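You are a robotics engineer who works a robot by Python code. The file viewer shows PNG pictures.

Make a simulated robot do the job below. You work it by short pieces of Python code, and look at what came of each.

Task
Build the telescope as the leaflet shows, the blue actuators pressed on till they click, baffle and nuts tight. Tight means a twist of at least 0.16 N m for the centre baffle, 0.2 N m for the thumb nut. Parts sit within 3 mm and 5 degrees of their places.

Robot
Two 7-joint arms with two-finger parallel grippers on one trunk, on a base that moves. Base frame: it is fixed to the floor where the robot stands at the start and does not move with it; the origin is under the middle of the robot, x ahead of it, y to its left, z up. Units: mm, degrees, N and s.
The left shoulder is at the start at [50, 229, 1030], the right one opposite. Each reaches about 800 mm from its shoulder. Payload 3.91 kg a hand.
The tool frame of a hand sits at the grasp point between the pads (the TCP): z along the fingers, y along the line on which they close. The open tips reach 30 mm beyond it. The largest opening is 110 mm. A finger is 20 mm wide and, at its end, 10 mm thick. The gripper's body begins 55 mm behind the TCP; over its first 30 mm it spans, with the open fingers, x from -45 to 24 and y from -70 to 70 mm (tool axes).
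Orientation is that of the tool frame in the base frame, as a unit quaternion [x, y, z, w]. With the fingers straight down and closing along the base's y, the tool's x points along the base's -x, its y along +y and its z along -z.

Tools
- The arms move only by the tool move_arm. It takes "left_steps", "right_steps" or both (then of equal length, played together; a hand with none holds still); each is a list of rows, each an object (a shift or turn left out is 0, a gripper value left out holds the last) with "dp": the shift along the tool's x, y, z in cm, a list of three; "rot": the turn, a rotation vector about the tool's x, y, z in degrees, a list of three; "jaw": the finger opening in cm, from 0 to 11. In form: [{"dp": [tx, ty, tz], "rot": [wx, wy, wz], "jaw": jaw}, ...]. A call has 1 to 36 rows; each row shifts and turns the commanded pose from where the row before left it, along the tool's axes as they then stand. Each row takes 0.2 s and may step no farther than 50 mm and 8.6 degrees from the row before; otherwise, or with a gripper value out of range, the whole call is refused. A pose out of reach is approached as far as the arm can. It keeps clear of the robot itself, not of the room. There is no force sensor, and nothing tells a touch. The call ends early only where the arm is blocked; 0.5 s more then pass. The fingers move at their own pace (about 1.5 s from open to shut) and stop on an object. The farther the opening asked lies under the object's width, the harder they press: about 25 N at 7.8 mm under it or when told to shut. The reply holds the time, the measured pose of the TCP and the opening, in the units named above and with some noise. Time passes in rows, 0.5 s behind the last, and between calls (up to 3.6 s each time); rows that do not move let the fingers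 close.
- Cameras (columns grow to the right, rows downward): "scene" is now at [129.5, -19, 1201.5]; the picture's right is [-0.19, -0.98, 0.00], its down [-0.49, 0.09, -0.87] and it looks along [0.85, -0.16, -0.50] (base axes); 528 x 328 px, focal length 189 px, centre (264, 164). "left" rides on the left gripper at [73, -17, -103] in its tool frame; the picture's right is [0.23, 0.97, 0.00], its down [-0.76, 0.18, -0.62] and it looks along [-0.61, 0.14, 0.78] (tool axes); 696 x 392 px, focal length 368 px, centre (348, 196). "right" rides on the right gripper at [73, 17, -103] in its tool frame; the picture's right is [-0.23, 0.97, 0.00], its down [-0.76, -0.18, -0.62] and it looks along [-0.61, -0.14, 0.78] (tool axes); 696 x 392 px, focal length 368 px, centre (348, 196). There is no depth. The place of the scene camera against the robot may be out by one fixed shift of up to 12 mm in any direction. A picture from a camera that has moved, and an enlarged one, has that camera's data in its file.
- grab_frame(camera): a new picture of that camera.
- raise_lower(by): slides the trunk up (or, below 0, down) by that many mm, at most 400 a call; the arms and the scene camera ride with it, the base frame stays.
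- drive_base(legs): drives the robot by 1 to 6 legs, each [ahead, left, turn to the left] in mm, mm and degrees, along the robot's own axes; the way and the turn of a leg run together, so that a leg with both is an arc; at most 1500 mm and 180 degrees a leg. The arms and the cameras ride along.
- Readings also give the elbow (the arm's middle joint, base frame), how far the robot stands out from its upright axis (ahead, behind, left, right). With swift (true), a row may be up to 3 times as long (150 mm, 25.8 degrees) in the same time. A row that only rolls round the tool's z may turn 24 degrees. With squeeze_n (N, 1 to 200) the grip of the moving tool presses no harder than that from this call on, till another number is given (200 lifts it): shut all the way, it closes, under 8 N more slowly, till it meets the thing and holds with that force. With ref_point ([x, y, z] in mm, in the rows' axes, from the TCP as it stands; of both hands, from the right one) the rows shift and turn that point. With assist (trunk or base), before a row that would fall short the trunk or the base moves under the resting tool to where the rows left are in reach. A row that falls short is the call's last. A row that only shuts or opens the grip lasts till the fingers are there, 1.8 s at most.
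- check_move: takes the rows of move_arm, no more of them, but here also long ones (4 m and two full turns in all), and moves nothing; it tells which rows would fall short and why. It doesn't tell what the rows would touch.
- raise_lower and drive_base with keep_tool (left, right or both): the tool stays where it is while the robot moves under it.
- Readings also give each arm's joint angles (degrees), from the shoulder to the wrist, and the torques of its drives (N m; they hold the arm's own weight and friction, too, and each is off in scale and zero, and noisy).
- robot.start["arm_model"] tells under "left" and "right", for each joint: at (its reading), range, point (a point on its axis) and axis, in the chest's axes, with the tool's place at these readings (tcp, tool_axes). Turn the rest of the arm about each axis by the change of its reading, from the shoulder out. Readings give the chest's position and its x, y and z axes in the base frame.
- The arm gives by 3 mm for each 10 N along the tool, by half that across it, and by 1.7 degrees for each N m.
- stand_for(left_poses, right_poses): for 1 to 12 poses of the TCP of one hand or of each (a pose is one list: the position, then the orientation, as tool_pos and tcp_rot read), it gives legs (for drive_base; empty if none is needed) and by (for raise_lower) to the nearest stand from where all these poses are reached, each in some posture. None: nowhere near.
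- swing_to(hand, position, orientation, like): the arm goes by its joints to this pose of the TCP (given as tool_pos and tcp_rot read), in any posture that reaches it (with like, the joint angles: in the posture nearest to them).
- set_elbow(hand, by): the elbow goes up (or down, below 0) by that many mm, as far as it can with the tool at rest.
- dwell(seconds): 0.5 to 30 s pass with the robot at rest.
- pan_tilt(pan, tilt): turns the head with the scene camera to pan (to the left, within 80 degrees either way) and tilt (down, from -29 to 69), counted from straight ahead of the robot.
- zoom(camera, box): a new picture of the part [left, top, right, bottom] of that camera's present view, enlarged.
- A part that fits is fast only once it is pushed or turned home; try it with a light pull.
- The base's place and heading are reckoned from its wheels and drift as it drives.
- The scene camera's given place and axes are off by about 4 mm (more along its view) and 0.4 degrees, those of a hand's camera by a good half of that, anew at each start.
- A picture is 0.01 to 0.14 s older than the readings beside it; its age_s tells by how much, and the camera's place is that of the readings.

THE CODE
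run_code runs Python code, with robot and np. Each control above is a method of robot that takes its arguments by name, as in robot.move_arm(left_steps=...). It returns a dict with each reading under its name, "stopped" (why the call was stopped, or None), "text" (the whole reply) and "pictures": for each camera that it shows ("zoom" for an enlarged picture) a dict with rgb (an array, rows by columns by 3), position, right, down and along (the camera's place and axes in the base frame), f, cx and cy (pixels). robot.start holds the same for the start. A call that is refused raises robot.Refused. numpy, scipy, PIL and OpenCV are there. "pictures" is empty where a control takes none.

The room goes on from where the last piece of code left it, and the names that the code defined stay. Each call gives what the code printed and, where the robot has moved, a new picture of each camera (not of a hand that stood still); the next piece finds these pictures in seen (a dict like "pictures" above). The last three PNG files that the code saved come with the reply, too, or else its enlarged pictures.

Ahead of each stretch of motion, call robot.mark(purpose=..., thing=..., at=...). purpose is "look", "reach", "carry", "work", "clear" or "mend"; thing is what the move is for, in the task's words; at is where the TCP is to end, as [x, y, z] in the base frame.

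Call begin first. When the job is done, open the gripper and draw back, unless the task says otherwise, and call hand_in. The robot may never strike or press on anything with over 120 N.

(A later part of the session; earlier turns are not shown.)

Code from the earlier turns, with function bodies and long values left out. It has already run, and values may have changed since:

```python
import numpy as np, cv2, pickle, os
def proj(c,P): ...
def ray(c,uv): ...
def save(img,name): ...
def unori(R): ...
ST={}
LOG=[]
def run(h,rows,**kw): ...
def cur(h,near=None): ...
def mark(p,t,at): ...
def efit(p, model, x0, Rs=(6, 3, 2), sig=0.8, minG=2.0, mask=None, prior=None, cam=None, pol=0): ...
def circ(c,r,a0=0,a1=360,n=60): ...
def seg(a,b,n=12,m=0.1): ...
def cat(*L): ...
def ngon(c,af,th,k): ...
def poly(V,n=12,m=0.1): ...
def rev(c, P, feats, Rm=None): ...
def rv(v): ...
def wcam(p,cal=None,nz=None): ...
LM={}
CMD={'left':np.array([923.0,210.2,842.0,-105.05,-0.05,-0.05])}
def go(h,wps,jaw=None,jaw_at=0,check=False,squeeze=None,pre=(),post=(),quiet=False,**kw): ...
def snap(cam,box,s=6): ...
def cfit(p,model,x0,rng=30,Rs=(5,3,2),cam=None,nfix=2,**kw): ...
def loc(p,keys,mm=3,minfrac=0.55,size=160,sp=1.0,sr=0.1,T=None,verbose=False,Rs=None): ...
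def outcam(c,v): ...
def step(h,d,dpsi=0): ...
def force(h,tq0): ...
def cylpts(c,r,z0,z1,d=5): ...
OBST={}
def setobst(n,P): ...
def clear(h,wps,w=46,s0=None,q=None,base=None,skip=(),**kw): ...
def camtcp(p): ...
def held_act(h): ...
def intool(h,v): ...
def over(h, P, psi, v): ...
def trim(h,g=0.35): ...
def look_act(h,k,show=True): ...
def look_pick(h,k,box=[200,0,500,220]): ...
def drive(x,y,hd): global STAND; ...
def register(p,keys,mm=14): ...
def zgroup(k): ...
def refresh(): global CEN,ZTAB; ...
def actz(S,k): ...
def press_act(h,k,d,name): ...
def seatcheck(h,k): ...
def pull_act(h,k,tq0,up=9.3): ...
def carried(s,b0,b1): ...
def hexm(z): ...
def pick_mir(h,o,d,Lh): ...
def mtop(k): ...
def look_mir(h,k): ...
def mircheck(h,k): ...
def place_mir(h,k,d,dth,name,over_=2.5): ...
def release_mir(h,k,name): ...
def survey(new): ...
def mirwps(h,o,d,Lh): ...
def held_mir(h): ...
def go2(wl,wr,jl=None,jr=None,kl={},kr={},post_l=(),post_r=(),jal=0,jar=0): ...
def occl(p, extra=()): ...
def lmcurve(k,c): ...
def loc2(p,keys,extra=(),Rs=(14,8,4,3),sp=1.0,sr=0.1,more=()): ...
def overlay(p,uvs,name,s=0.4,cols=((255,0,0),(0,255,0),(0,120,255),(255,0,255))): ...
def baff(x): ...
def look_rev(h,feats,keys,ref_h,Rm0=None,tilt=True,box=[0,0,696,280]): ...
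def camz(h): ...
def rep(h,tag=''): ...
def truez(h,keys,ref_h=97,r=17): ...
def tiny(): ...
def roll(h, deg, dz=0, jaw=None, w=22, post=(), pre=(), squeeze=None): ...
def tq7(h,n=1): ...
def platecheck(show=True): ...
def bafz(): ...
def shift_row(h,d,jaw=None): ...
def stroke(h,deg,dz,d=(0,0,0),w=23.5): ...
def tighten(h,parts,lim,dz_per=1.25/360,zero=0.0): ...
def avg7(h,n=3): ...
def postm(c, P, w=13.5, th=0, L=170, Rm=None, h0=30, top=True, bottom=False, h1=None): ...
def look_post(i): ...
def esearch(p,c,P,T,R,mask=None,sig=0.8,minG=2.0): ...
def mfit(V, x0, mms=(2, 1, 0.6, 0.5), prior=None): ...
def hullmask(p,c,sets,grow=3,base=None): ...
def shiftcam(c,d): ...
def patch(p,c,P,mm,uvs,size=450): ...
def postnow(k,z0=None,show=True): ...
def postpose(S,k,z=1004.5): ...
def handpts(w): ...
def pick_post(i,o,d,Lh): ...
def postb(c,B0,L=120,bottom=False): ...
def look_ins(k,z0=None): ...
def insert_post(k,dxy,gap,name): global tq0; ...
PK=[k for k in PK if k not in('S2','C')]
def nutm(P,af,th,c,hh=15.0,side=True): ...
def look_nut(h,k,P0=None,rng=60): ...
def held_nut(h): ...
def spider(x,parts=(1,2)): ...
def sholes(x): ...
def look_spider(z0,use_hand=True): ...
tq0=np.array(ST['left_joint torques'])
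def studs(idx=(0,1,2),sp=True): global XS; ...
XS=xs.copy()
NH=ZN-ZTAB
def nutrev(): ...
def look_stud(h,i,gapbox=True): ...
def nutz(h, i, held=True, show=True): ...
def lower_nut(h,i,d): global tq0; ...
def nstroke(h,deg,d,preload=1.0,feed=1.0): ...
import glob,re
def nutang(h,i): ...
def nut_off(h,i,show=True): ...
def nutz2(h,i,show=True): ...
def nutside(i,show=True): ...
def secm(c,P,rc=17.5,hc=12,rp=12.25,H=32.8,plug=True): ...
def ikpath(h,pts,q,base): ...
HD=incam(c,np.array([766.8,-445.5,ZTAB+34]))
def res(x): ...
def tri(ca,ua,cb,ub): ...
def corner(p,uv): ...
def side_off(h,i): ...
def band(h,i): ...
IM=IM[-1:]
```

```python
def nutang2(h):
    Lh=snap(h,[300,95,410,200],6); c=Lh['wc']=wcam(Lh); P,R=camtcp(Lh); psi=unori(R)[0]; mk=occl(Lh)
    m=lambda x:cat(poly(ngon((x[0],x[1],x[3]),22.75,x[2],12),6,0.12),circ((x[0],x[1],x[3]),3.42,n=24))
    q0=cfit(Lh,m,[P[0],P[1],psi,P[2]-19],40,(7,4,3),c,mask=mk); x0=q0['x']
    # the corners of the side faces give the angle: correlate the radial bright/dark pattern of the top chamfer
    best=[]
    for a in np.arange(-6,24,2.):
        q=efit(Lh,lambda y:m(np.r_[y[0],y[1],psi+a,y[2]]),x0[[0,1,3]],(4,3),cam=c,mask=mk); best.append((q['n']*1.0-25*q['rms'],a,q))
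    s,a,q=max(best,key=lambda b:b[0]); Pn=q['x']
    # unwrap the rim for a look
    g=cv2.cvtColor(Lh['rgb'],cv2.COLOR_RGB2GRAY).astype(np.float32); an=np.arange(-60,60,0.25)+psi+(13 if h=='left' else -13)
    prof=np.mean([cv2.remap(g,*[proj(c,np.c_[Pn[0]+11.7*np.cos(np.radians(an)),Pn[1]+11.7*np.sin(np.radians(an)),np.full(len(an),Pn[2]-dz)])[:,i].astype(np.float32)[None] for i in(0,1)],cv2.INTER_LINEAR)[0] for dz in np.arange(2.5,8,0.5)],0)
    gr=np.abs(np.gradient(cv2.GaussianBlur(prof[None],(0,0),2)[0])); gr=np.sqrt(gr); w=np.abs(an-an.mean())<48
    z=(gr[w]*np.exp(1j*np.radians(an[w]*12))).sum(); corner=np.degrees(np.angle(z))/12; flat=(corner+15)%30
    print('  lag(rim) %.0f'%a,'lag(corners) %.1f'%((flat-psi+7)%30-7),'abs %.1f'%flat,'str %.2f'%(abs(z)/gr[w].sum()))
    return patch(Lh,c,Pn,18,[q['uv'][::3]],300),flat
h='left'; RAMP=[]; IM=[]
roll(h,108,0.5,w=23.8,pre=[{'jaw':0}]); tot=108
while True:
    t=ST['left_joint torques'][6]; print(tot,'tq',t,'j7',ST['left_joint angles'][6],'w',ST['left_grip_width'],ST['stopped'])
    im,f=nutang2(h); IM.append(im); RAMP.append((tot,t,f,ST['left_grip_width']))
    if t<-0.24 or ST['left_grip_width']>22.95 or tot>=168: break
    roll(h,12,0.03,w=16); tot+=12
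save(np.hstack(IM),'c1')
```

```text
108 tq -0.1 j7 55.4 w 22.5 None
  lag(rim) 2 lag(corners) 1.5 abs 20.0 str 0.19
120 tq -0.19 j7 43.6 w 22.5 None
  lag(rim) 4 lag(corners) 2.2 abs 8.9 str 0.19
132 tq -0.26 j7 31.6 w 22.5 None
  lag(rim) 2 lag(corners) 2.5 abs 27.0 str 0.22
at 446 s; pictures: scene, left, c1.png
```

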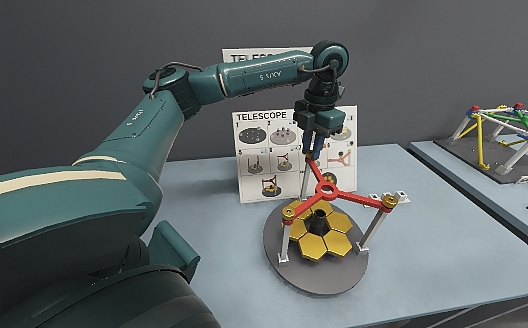

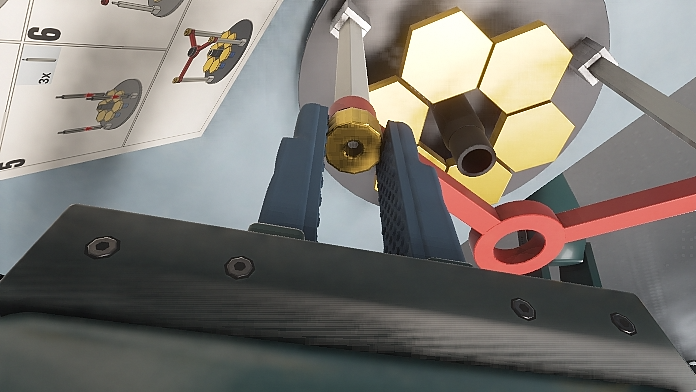

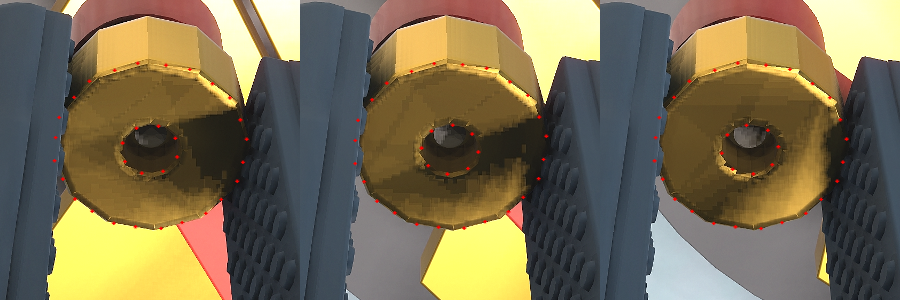

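```python
IM=[]
print(avg7(h,2))
while True:
    roll(h,9,0.02,w=16); tot+=9
    t,v=avg7(h,2); print(tot,'tq',t,v,'j7',ST['left_joint angles'][6],'w',ST['left_grip_width'],ST['stopped'])
    im,f=nutang2(h); IM.append(im); RAMP.append((tot,t,f,ST['left_grip_width']))
    if t<-0.42 or ST['left_grip_width']>22.85 or tot>=168: break
save(np.hstack(IM),'c1')
```

```text
(np.float64(-0.21500000000000002), [-0.26, -0.17])
141 tq -0.28500000000000003 [-0.31, -0.26] j7 22.7 w 22.4 None
  lag(rim) 4 lag(corners) 4.2 abs 20.1 str 0.24
150 tq -0.31 [-0.32, -0.3] j7 13.5 w 22.5 None
  lag(rim) 8 lag(corners) 7.1 abs 13.7 str 0.31
159 tq -0.215 [-0.25, -0.18] j7 4.7 w 22.9 None
  lag(rim) 18 lag(corners) 12.1 abs 9.8 str 0.31
at 451 s; pictures: scene, left, c1.png
```

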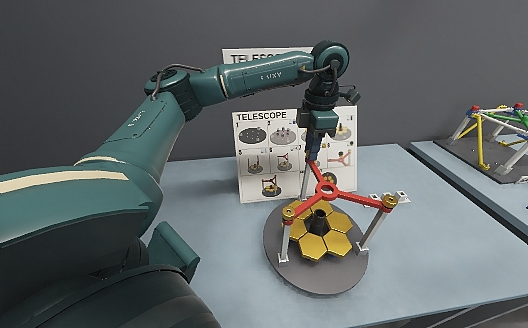

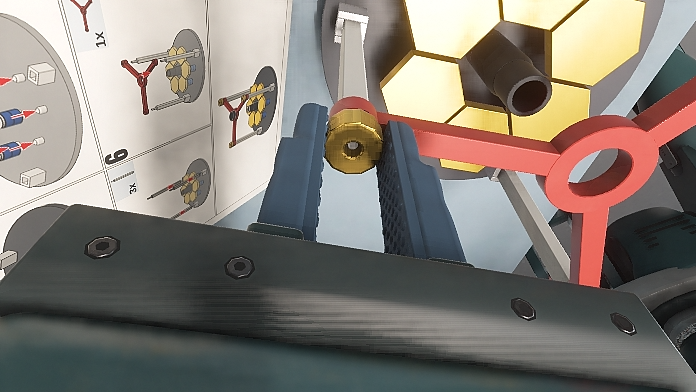

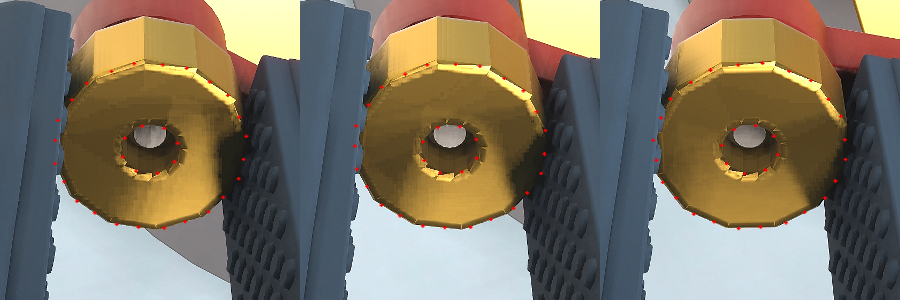

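```python
rows=[{'rot':[0,0,x]} for x in (13,23.8,23.8,23.8)]
run(h,rows); CMD[h][3]-=84.4; tot+=84.4
print(ST[h+'_joint torques'][6], ST[h+'_joint angles'][6], (cur(h,CMD[h][3])-CMD[h]),ST[h+'_grip_width'],CMD[h])
im,f=nutang2(h)
K=LM['K0']; S,cs,u,n=side_off('left',0)
save(np.hstack([cv2.resize(im,(500,500)),patch(S,cs,K-[0,0,5],26,[],500)]),'c1')
```

```text
-0.32 -79.2 [-1.55 -0.21 -0.17  0.49  0.16 -0.18] 23.0 [ 870.35 -110.39 1050.57 -176.48   -0.04    0.07]
  lag(rim) 10 lag(corners) 7.9 abs 11.4 str 0.27
scene nz [ 0.07  0.1  -0.01  0.   -0.01  0.01] {'U1': 0.2, 'U2': 0.4, 'U3': 0.2, 'U4': 0.1}
at 452 s; pictures: scene, left, c1.png
```

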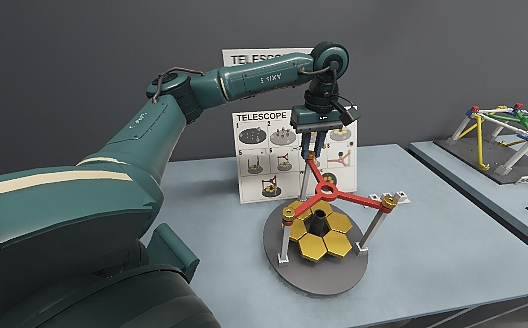

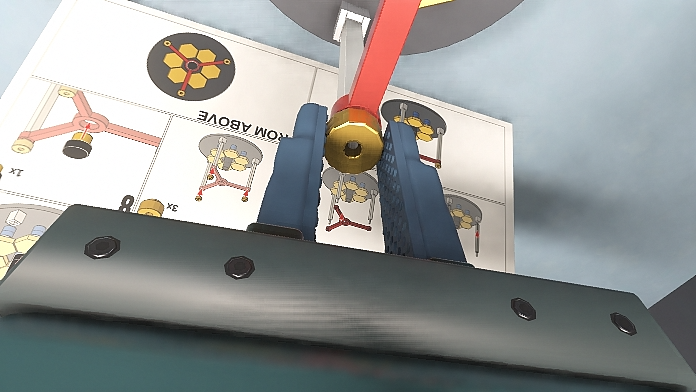

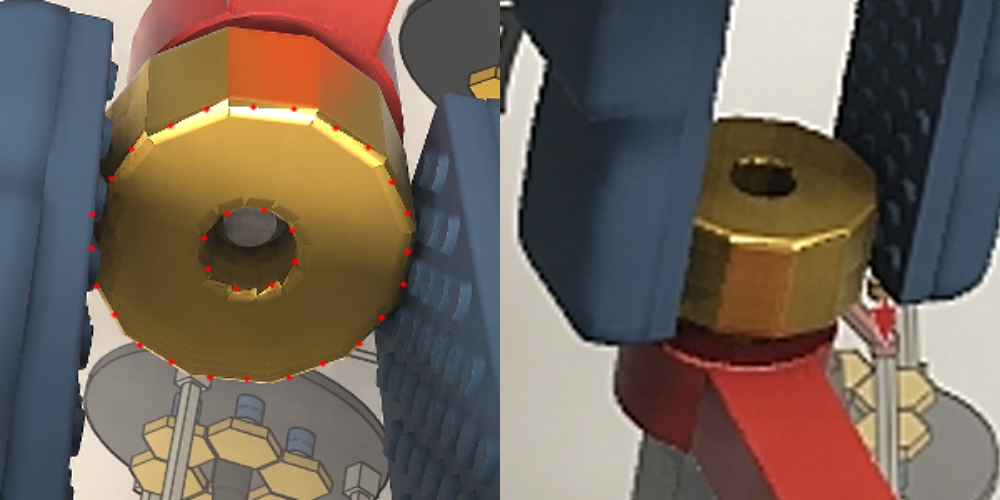

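```python
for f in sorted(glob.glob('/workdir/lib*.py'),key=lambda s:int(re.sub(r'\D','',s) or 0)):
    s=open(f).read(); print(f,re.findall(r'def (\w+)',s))
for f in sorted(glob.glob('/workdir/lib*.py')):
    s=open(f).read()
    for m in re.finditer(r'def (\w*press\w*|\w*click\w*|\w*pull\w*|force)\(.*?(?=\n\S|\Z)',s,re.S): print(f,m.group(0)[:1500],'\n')
for i,l in list(enumerate(LOG))[:40]: print(i,l[0],np.round(l[1][:4],1),l[3],l[4])
```

```text
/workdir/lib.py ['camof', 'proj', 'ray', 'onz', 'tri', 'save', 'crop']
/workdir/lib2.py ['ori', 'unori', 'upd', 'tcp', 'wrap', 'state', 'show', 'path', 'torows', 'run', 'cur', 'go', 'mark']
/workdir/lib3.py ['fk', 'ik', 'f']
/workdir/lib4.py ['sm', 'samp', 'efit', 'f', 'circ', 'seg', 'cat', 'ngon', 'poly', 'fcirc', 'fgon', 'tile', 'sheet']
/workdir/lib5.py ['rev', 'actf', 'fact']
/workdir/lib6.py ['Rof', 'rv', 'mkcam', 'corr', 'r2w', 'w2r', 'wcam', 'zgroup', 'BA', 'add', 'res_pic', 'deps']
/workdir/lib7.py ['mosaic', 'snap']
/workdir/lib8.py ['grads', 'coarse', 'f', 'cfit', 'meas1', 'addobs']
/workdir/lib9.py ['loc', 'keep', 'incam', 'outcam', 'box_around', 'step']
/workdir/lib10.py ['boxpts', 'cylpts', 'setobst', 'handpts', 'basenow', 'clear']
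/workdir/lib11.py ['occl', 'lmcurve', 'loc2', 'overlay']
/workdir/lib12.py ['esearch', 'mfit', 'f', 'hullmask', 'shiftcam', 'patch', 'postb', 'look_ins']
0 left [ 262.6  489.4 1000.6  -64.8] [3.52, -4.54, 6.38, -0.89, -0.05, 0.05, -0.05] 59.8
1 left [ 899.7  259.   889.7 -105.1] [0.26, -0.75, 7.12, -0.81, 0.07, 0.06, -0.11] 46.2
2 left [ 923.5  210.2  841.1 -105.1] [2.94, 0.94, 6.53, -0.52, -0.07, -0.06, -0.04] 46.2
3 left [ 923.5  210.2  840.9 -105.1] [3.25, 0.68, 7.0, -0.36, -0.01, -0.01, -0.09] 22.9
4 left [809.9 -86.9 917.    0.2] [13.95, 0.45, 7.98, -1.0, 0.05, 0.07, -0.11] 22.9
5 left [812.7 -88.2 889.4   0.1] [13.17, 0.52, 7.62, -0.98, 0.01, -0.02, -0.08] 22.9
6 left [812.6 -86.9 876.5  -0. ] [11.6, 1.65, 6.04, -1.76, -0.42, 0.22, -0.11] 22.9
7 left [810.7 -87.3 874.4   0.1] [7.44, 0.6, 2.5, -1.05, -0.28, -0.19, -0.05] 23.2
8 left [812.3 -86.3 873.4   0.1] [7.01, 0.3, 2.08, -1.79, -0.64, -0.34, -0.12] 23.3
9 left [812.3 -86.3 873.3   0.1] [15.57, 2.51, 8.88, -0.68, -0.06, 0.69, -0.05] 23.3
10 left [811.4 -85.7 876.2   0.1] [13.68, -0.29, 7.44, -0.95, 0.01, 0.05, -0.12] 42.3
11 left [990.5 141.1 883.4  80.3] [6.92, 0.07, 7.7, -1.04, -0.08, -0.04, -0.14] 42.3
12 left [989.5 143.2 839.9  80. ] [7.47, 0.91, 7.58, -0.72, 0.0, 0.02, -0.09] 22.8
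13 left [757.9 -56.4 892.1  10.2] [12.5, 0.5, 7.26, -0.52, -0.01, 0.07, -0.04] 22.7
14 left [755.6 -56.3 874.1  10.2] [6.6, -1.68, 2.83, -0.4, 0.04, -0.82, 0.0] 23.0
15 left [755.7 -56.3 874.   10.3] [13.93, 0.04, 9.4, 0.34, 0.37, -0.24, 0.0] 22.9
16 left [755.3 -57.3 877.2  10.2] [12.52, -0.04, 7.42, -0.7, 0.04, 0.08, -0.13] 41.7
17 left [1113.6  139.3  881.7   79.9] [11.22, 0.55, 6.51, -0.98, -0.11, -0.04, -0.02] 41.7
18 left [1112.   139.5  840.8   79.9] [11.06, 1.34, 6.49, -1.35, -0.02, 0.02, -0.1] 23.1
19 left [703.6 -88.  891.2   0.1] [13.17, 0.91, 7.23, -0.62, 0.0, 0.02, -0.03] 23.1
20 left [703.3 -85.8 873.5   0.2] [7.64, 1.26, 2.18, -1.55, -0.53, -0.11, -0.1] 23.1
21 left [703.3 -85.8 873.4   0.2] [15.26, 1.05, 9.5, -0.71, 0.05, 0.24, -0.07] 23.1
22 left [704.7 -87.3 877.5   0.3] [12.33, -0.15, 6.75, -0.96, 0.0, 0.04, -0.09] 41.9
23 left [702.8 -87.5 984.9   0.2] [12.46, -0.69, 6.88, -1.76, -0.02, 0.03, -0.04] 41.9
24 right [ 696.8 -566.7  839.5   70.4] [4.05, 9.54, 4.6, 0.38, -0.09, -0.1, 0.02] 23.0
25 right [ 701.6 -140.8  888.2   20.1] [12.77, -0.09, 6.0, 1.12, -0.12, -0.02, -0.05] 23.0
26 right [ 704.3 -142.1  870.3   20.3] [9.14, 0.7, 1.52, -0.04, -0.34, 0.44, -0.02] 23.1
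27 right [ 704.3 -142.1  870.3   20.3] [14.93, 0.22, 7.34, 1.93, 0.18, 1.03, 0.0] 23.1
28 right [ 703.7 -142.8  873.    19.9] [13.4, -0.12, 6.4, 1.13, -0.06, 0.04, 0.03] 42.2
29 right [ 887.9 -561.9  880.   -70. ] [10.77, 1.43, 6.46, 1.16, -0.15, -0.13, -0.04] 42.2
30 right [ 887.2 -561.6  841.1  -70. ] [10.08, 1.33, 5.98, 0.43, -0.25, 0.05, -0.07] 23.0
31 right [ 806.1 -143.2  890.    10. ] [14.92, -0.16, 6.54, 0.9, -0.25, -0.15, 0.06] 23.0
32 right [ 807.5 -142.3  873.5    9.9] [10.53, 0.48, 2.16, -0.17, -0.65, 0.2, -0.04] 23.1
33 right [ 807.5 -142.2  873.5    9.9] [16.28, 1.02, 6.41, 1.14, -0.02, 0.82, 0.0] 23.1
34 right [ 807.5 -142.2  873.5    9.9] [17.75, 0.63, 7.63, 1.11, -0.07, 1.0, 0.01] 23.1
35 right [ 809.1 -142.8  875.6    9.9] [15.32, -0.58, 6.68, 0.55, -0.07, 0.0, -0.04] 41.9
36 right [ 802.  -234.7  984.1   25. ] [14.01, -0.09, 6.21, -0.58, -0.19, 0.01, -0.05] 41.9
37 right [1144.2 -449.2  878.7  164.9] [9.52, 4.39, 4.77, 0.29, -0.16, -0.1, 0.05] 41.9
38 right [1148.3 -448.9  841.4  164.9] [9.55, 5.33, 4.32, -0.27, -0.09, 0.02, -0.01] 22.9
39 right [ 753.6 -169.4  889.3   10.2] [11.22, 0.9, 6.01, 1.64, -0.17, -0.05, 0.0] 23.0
at 452 s; pictures: none, as the robot has not moved
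```

```python
def hubfit(S,cs):
    m=lambda x:cat(rev(cs,(x[0],x[1],XS[2]),[('full',x[2],0),('full',x[3],0),('far',x[2],-12,0.5)]))
    o=efit(S,m,[XS[0],XS[1],13.5,23.9],(5,3,2),cam=cs); print('hub',o['x'],'%.2f'%o['frac']); return o
S,cs,u,n=side_off('left',0); oh=hubfit(S,cs); HUB=np.r_[oh['x'][:2],XS[2]]
save(patch(S,cs,HUB,35,[oh['uv']],500),'c1')
setobst('nutK0',cylpts(LM['K0'],12,1015,1031))
L0=CMD['left'].copy(); R0=CMD['right'].copy()
wl=[np.r_[L0[:2],1095,L0[3]],np.r_[830,40,1095,-176],np.r_[800,190,1040,-176]]
tr=over('right',HUB+[0,0,34+7],45,HD); print(tr)
wr=[np.r_[tr[0]-25,tr[1]-35,1115,36],tr]
clear('left',wl,w=42,blend=[25,70]); clear('right',wr,w=35,blend=40)
go('left',wl,blend=[25,70],check=True); go('right',wr,blend=40,check=True)
```

```text
scene nz [ 0.08  0.09 -0.02  0.   -0.01  0.01] {'U1': 0.2, 'U2': 0.4, 'U3': 0.2, 'U4': 0.1}
hub [ 754.53 -117.61   13.5    23.87] 0.72
[ 753.25 -112.01 1076.13   45.  ]
clear(hand,arm): {'pS0': (13, 999), 'spider': (21, 999), 'nutK0': (8, 999)} ikerr 0.0 j7 -94..-75 elbz 1138 q [101. 109. -78. 141. -74. 107. -94.] rows 11
clear(hand,arm): {'spider': (31, 999)} ikerr 0.0 j7 -13..16 elbz 1249 q [109. -12. -92.  68. -70.  92. -13.] rows 10
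11 rows: every row is in reach
10 rows: every row is in reach
at 452 s; pictures: scene, c1.png
```

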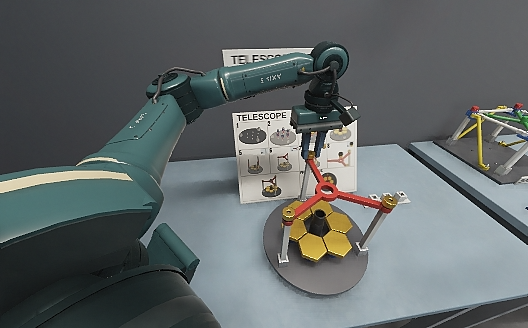

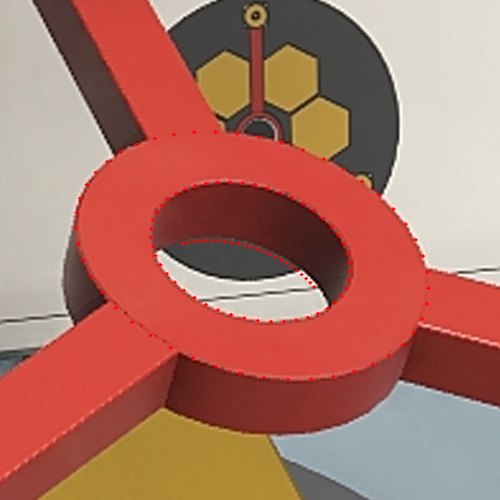

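```python
wl=[np.r_[L0[:2],1095,L0[3]],np.r_[840,40,1095,-176],np.r_[830,200,1040,-176]]
mark('clear','thumb nut',wl[-1][:3])
run('left',[{'jaw':4.5}])
mark('carry','secondary mirror',tr[:3])
go2(wl,wr,kl=dict(blend=[25,70]),kr=dict(blend=40,v=28,acc=8))
print(ST['right_grip_width'])
def sec_off():
    Lh=snap('right',[0,0,696,280],5); c=Lh['wc']=wcam(Lh); P0=outcam(c,HD); ex=[cylpts(P0,18,P0[2]-14,P0[2],8),cylpts(P0,12.5,P0[2]-34,P0[2]-14,8)]
    arms=[]
    for j in range(3):
        u=(rv([0,0,XS[3]+120*j])); arms+=[seg(XS[:3]+u@[25,sg*6.0,0],XS[:3]+u@[103,sg*6.0,0],16,0.02) for sg in(-1,1)]
    c=loc2(Lh,PK,ex,Rs=(18,10,6,4,3),more=arms+[circ(HUB,23.9,n=60)]); P0=outcam(c,HD)
    q=efit(Lh,lambda x:rev(c,(x[0],x[1],P0[2]),[('far',17.7,-0.5,0.9),('near',17.45,-13,0.8)]),P0[:2],(9,5,3),cam=c,mask=occl(Lh))
    print('hand: axis-hub',P0[:2]-HUB[:2],'fit',q['x']-HUB[:2],'plug over hub %.1f'%(P0[2]-34-HUB[2]))
    S,cs,u,n=side_off('left',0)
    o=cfit(S,lambda x:rev(cs,np.r_[x[:2],P0[2]-34],[('near',11.6,0,0.85),('sil',12.3,2,12)]),P0[:2],25,(5,3,2),cs); print('scene: axis-hub',o['x']-HUB[:2],'lateral %.2f (hand %.2f)'%((o['x']-HUB[:2])@n,(P0-HUB)[:2]@n),n,'%.2f'%o['frac'])
    save(np.hstack([patch(Lh,c,HUB+[0,0,15],50,[Lh['o2']['e'],q['uv']],600),patch(S,cs,HUB+[0,0,15],42,[o['uv'],proj(cs,circ(HUB,13.5,n=30)[0])],600)]),'c1')
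    return P0-HUB-[0,0,34],o['x']-HUB[:2],n
dh,ds,n=sec_off()
```

```text
hands apart 145
left q [100.3, 109.7, -79.2, 136.3, -77.4, 106.6, -100.4] read-cmd [-2.3  -0.1  -0.8   0.13  0.    0.  ] None
right q [108.3, -11.7, -90.7, 68.0, -71.7, 92.5, -12.3] read-cmd [ 1.25  1.41  0.37  0.03 -0.11 -0.04] None
34.2
right loc2 [-0.11 -1.54  0.77 -0.06  0.01  0.01] n 77 of 139 rms 0.54
hand: axis-hub [-0.31 -0.63] fit [-0.47 -0.95] plug over hub 5.9
scene nz [0.04 0.02 0.02 0.   0.   0.  ] {'U2': 0.2, 'U3': 0.3, 'U4': 0.2}
scene: axis-hub [-6.39  4.88] lateral 1.76 (hand -0.70) [0.42 0.91] 0.55
at 456 s; pictures: scene, right, left, c1.png
```

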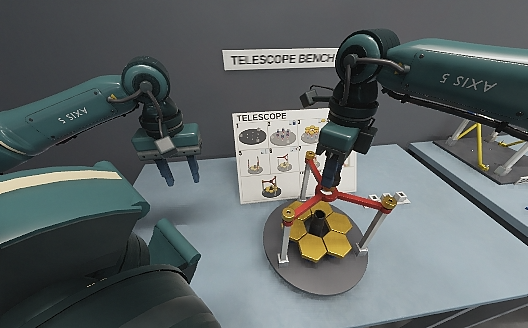

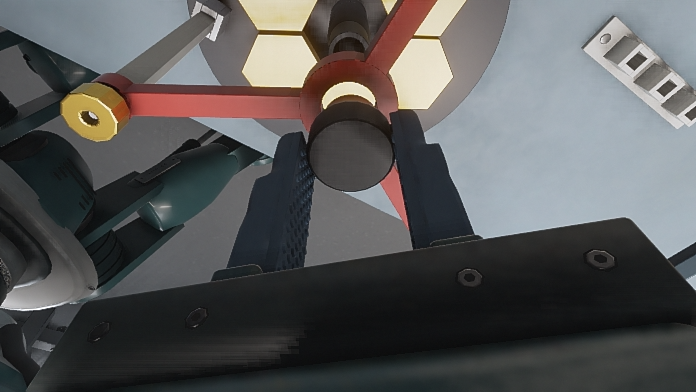

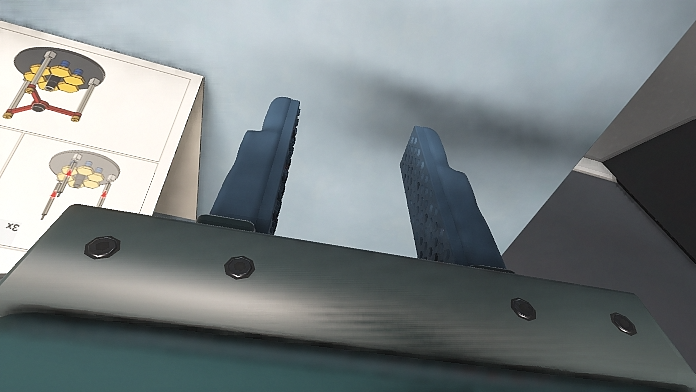

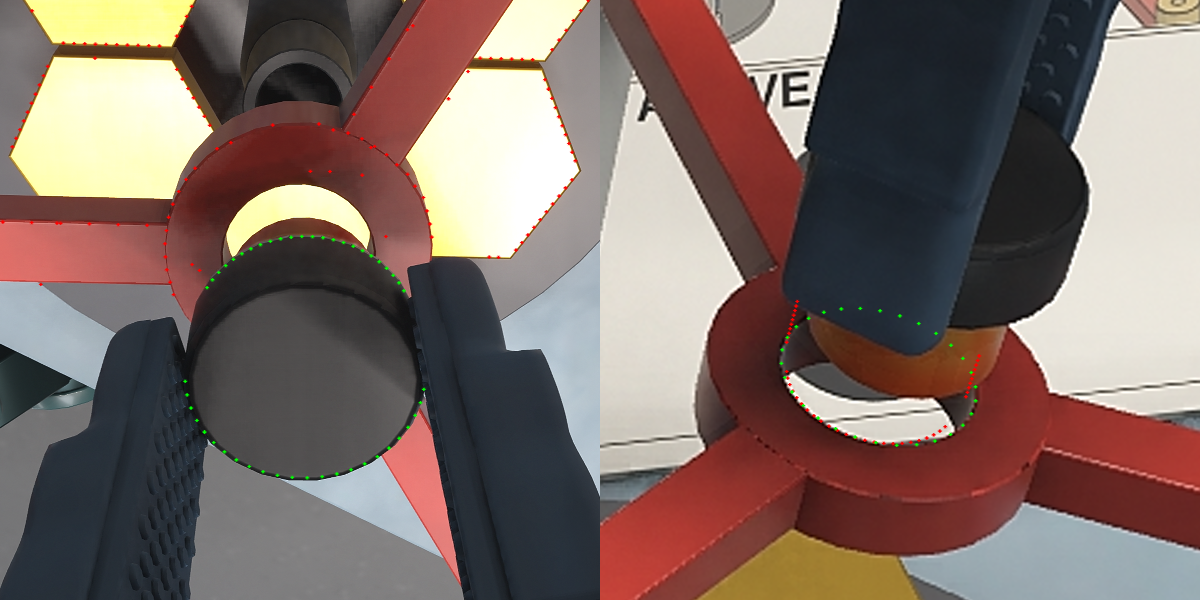

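```python
S,cs,u,n=side_off('left',0); zb=HUB[2]+dh[2]
o=efit(S,lambda x:rev(cs,np.r_[x[:2],zb],[('near',x[2],0.3,0.95)]),np.r_[HUB[:2]+dh[:2]-n*1.0,12.3],(6,4,2),cam=cs); print(o['x']-np.r_[HUB[:2],0],'lat %.2f along %.2f'%((o['x'][:2]-HUB[:2])@n,(o['x'][:2]-HUB[:2])@u),o['frac'])
o2=efit(S,lambda x:rev(cs,np.r_[x[:2],zb+21],[('near',17.45,0,0.95),('sil',17.45,1,10)]),HUB[:2]+dh[:2]-n*1.0,(6,4,2),cam=cs); print(o2['x']-HUB[:2],'lat %.2f along %.2f'%((o2['x'][:2]-HUB[:2])@n,(o2['x'][:2]-HUB[:2])@u),o2['frac'])
save(patch(S,cs,HUB+[0,0,15],35,[o['uv'],o2['uv']],700),'c1')
```

```text
scene nz [0.04 0.02 0.02 0.   0.   0.  ] {'U2': 0.2, 'U3': 0.3, 'U4': 0.2}
[ 1.94 -2.93 12.84] lat -1.84 along 2.99 0.9166666666666666
[-0.53 -1.17] lat -1.28 along 0.01 0.45454545454545453
at 456 s; pictures: c1.png
```

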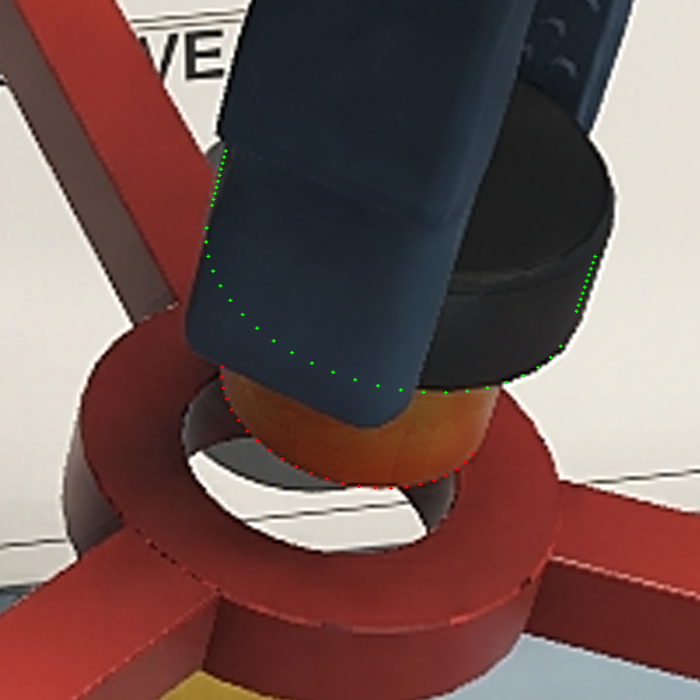

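```python
mark('carry','secondary mirror',CMD['right'][:3]+[1.1,1.25,-28])
go('right',[step('right',[1.1,1.25,-4.5])],v=4,acc=2,quiet=True)
def sec2():
    S,cs,u,n=side_off('left',0); Lh=snap('right',[280,20,420,200],6); c=Lh['wc']=wcam(Lh); P0=outcam(c,HD); ex=[cylpts(P0,18,P0[2]-14,P0[2],8),cylpts(P0,12.5,P0[2]-34,P0[2]-14,8)]
    oh=cfit(Lh,lambda x:rev(c,np.r_[x[:2],HUB[2]],[('near',23.9,0,0.95),('near',23.9,-12,0.6),('near',13.5,0,0.7)]),HUB[:2],40,(7,4,3),c,mask=occl(Lh,ex))
    q=efit(Lh,lambda x:rev(c,(x[0],x[1],P0[2]),[('far',17.8,-0.5,0.9),('near',17.8,-13,0.8)]),P0[:2],(9,5,3),cam=c,mask=occl(Lh))
    u2=ray(c,proj(c,P0))[:2]; u2/=np.linalg.norm(u2); n2=np.array([-u2[1],u2[0]]); l2=(q['x']-oh['x'])@n2
    zb=P0[2]-32
    o=efit(S,lambda x:rev(cs,np.r_[x[:2],zb],[('near',12.8,0.3,0.95),('sil',12.8,2,8)]),HUB[:2],(6,4,2),cam=cs); l1=(o['x']-HUB[:2])@n
    d=np.linalg.solve(np.array([n,n2]),[l1,l2]); print('lat scene %.2f (%.2f) along %.2f hand %.2f'%(l1,o['frac'],(o['x']-HUB[:2])@u,l2),'offset',d,'cap over hub %.1f'%(P0[2]-13-HUB[2]))
    save(np.hstack([patch(Lh,c,HUB+[0,0,15],35,[oh['uv'],q['uv']],600),patch(S,cs,HUB+[0,0,12],35,[o['uv']],600)]),'c1'); return d,P0[2]-13-HUB[2]
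d,hz=sec2()
```

```text
rows 3 read-cmd [-0.59  0.57  0.14  0.02  0.04  0.02]
scene nz [ 0.06  0.12  0.03  0.01 -0.    0.01] {'U2': 0.2, 'U3': 0.3, 'U4': 0.1}
lat scene 0.15 (0.66) along 0.92 hand 0.24 offset [ 0.4  -0.03] cap over hub 23.1
at 457 s; pictures: scene, right, c1.png
```

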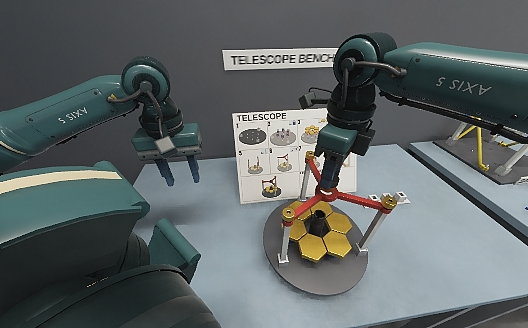

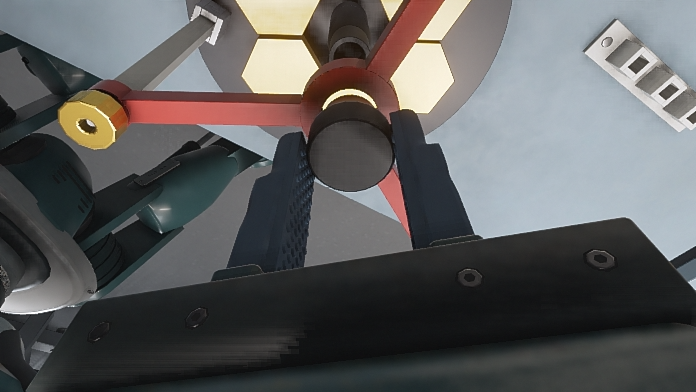

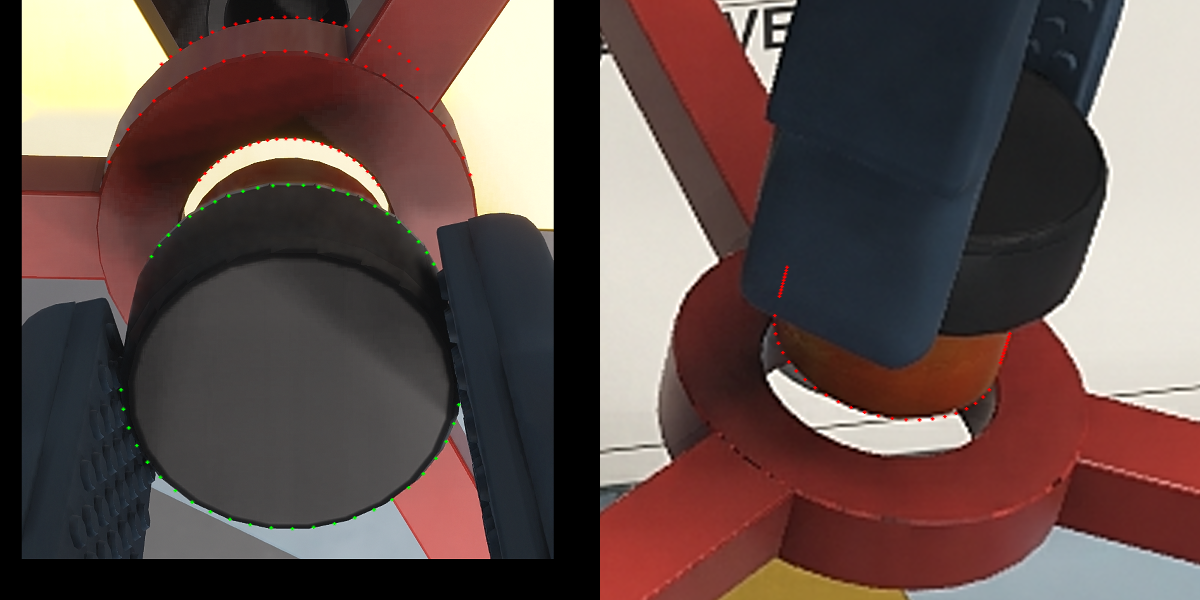

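```python
h='right'; tq0=np.array(ST[h+'_joint torques']); z0=camz(h); c0=CMD[h][2]
go(h,[step(h,[-0.3,0,-9])],v=4,acc=2,quiet=True)
lag=(camz(h)-z0)-(CMD[h][2]-c0); F=force(h,tq0); print('lag %.1f'%lag,F)
if lag<2.8 and F[2]>-7:
    go(h,[step(h,[0,0,-(hz-9)-2.5])],v=5,acc=2,quiet=True)
    lag=(camz(h)-z0)-(CMD[h][2]-c0); F=force(h,tq0); print('lag %.1f'%lag,F,'went',camz(h)-z0)
S,cs,u,n=side_off('left',0); Lh=snap('right',[280,20,420,200],6); c=wcam(Lh)
save(np.hstack([patch(Lh,c,HUB+[0,0,5],35,[],600),patch(S,cs,HUB+[0,0,5],35,[proj(cs,rev(cs,HUB,[('near',17.8,0)])[0])],600)]),'c1')
```

```text
rows 4 read-cmd [ 0.81 -0.23  0.04 -0.09  0.12 -0.2 ]
lag -0.4 [-0.04  0.05  1.17]
  rows 5 read-cmd [ 0.41 -0.13  3.07 -0.09  0.02 -0.24]
lag 2.1 [ 1.31  1.79 -7.18] went -23.5
scene nz [ 0.12  0.14 -0.01  0.01 -0.    0.01] {'U2': 0.2, 'U3': 0.3, 'U4': 0.2}
at 459 s; pictures: scene, right, c1.png
```

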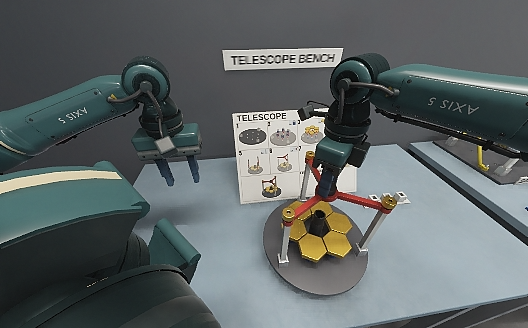

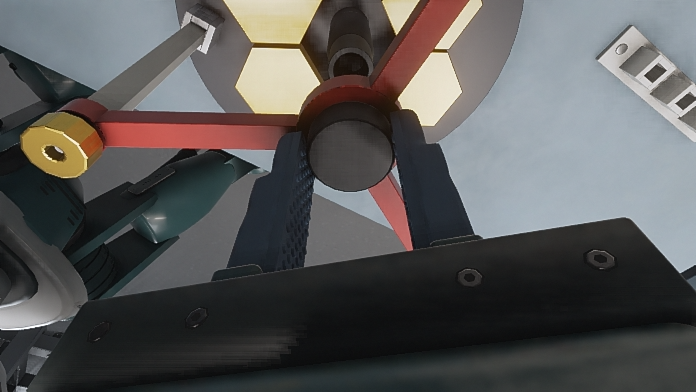

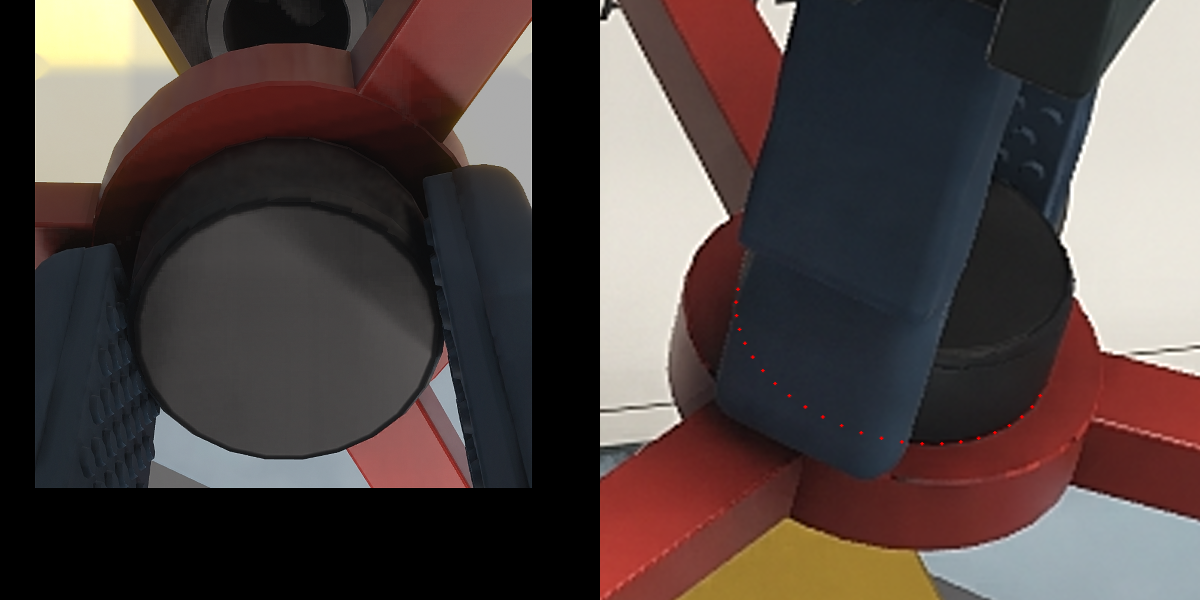

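```python
R0=CMD['right'].copy()
wr=[np.r_[R0[:2],1105,R0[3]],np.r_[640,-320,1125,15]]
mark('clear','secondary mirror',wr[-1][:3])
run('right',[shift_row('right',np.array([0,0,1.6])),{'jaw':5.5}])
clear('right',wr,w=55,blend=30)
go('right',wr,blend=30,v=35,acc=10,quiet=True); print(ST['stopped'],ST['right_grip_width'],ST['left_grip_width'])
S=snap('scene',[255,140,405,300],6); cs=loc(S,PK,mm=2.5,minfrac=0.7,verbose=True); save(S['rgb'],'c1')
oc=efit(S,lambda x:rev(cs,np.r_[x[:2],x[2]],[('far',17.7,13,0.9),('near',17.8,0,0.9),('sil',17.8,1,11)]),HUB,(5,3,2),cam=cs); print('cap-hub',oc['x']-HUB,oc['frac'])
def nutside5(i):
    K=LM['K%d'%i]; u=ray(cs,proj(cs,K))[:2]; u/=np.linalg.norm(u); n=np.array([-u[1],u[0]])
    m=lambda x:cat(poly(ngon(np.r_[K[:2]+n*x[0],x[1]],22.8,x[2],12),4,0.2),circ(np.r_[K[:2]+n*x[0],x[1]],3.6,n=30))
    qs=[cfit(S,m,[0,1030.6,a],15,(5,3,2),cs) for a in(0,7.5,15,22.5)]; q=max(qs,key=lambda q:q['n']-3*q['rms']); x=q['x']
    print(i,'gap %.2f side %.2f flats %.1f (%d/%d)'%(x[1]-NH-XS[2],x[0],x[2]%30,q['n'],len(q['e'])))
    return patch(S,cs,K-[0,0,6],24,[q['uv'][::2]],400)
save(np.hstack([nutside5(i) for i in range(3)]+[patch(S,cs,HUB,36,[oc['uv'][::2]],400)]),'c2')
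```

```text
clear(hand,arm): {'spider': (15, 999)} ikerr 0.0 j7 -13..-1 elbz 1238 q [113.  23. -93.  83. -70.  99.  -1.] rows 10
  rows 11 read-cmd [-1.7   0.3  -1.7  -0.3   0.36 -0.07]
None 55.3 44.7
   U0 [-0.01 -0.16] [57.79 29.83] 0.65 False
   U1 [ 0.08 -0.08] [57.6  29.51] 0.67 False
   U2 [ 0.06 -0.2 ] [57.3  29.88] 1.00 True
   U3 [-0.03 -0.08] [57.27 29.61] 1.00 True
   U4 [-0.   -0.16] [57.4  30.14] 1.00 True
   U5 [-2.65 -0.13] [57.47 30.09] 0.56 False
scene nz [-0.06  0.12  0.06 -0.    0.    0.01] {'U2': 0.3, 'U3': 0.3, 'U4': 0.0}
cap-hub [-0.98  0.76  1.04] 1.0
0 gap 0.93 side -0.01 flats 10.6 (70/77)
1 gap 0.46 side -0.29 flats 7.6 (64/78)
2 gap 0.87 side 0.16 flats 0.1 (68/76)
at 463 s; pictures: scene, right, c1.png, c2.png
```

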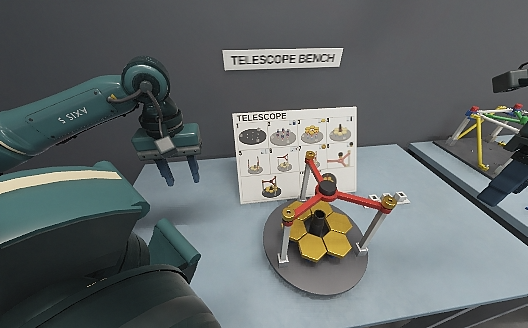

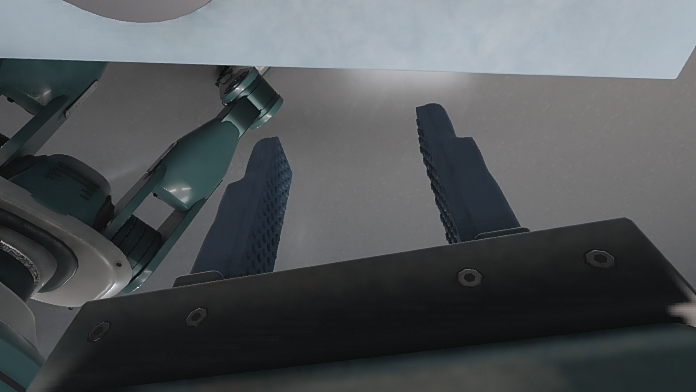

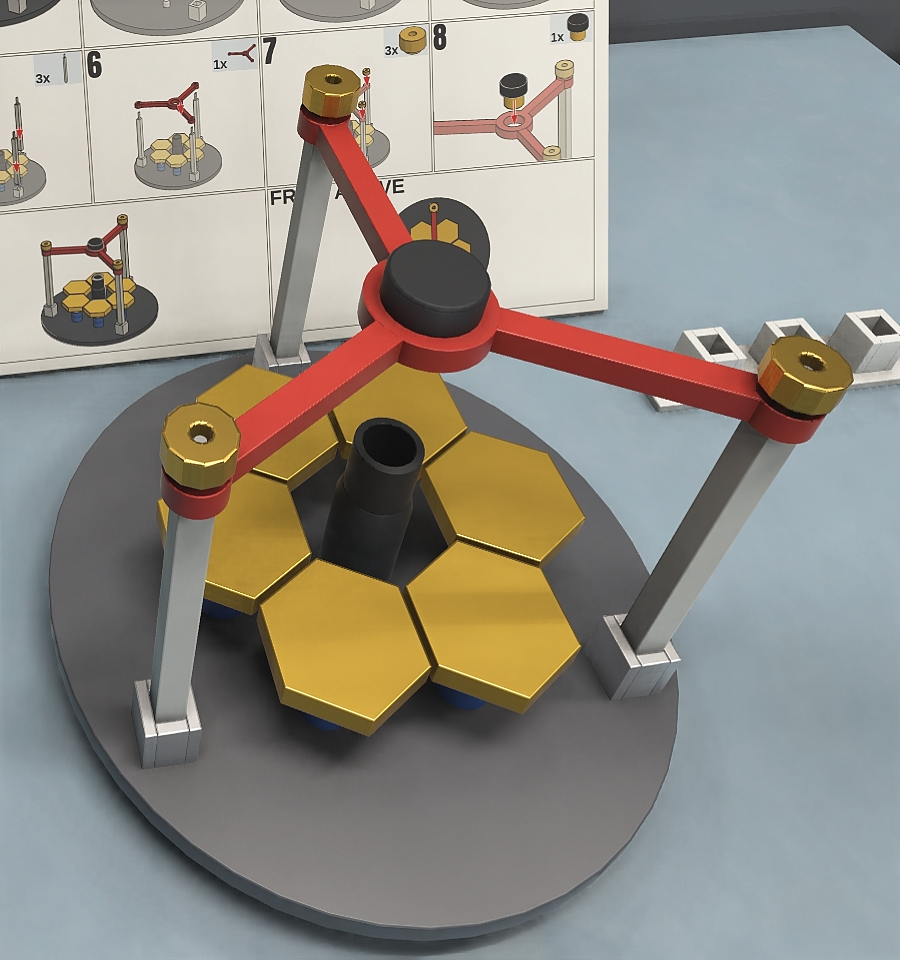

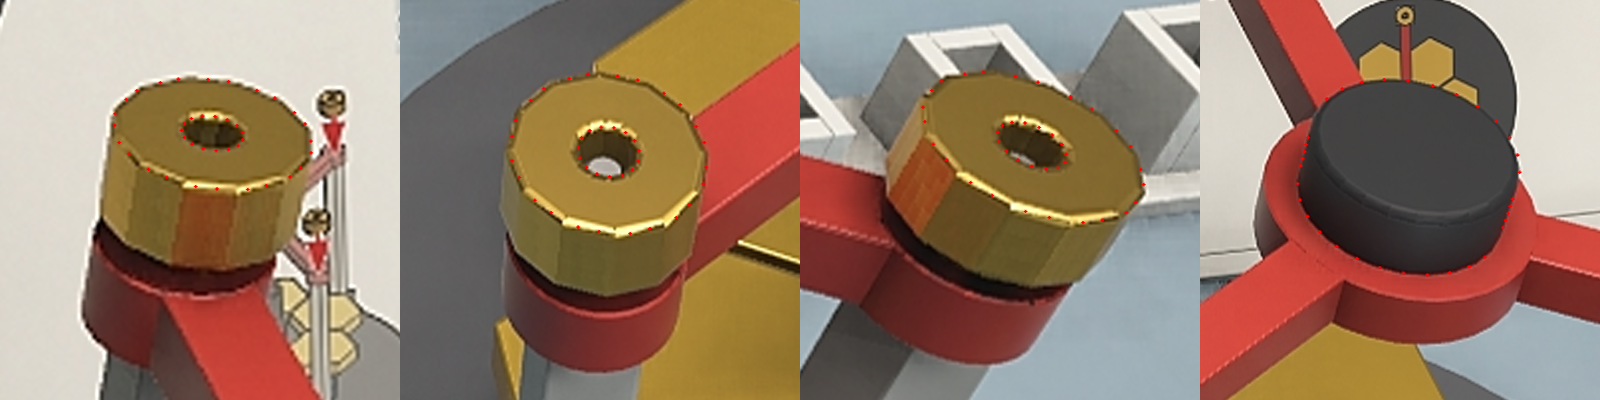

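```python
S=snap('scene',[120,90,528,328],3); cs=wcam(S)
uv=[proj(cs,OBST[k].data[::max(1,len(OBST[k].data)//150)]) for k in ('leaf',)]
save(overlay(S,uv,None,1),'c1'); print(ST['left_grip_width'],ST['right_grip_width'],ST['left_tool_pos'],ST['right_tool_pos'])
```

```text
44.7 55.3 [827.7, 199.8, 1039.3] [638.3, -319.7, 1123.3]
at 463 s; pictures: c1.png
```

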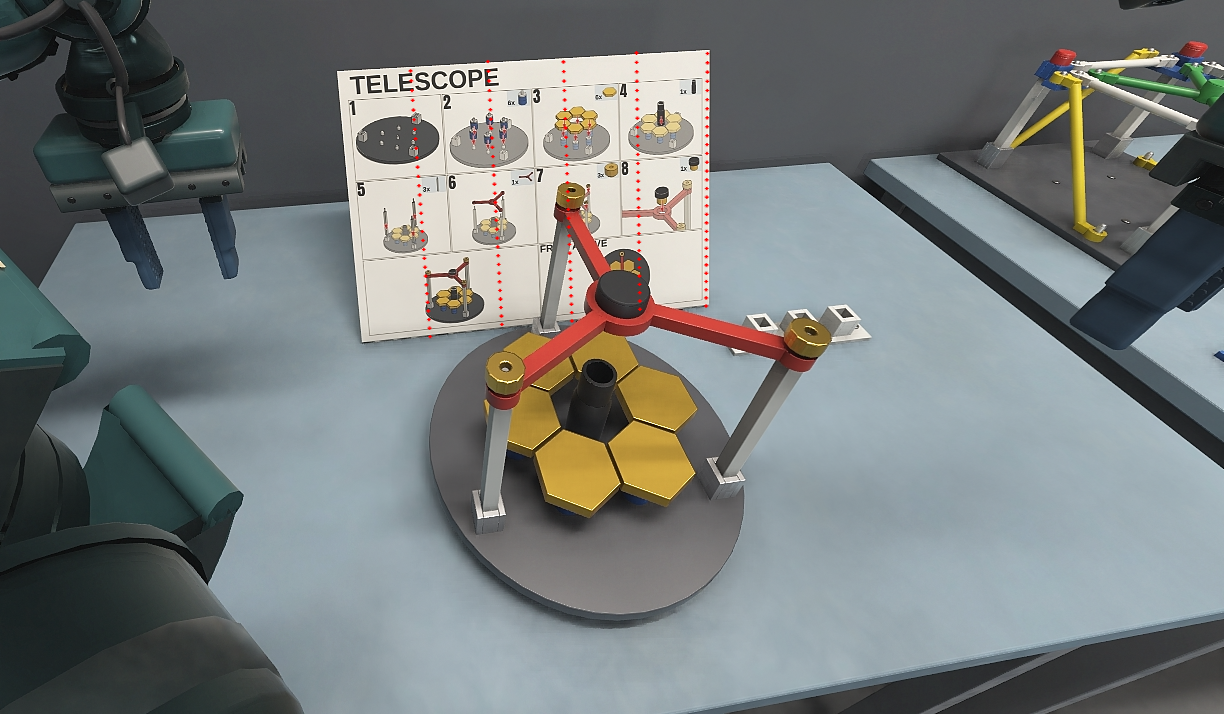

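Request:
hand_in()

```text
Handed in.
```

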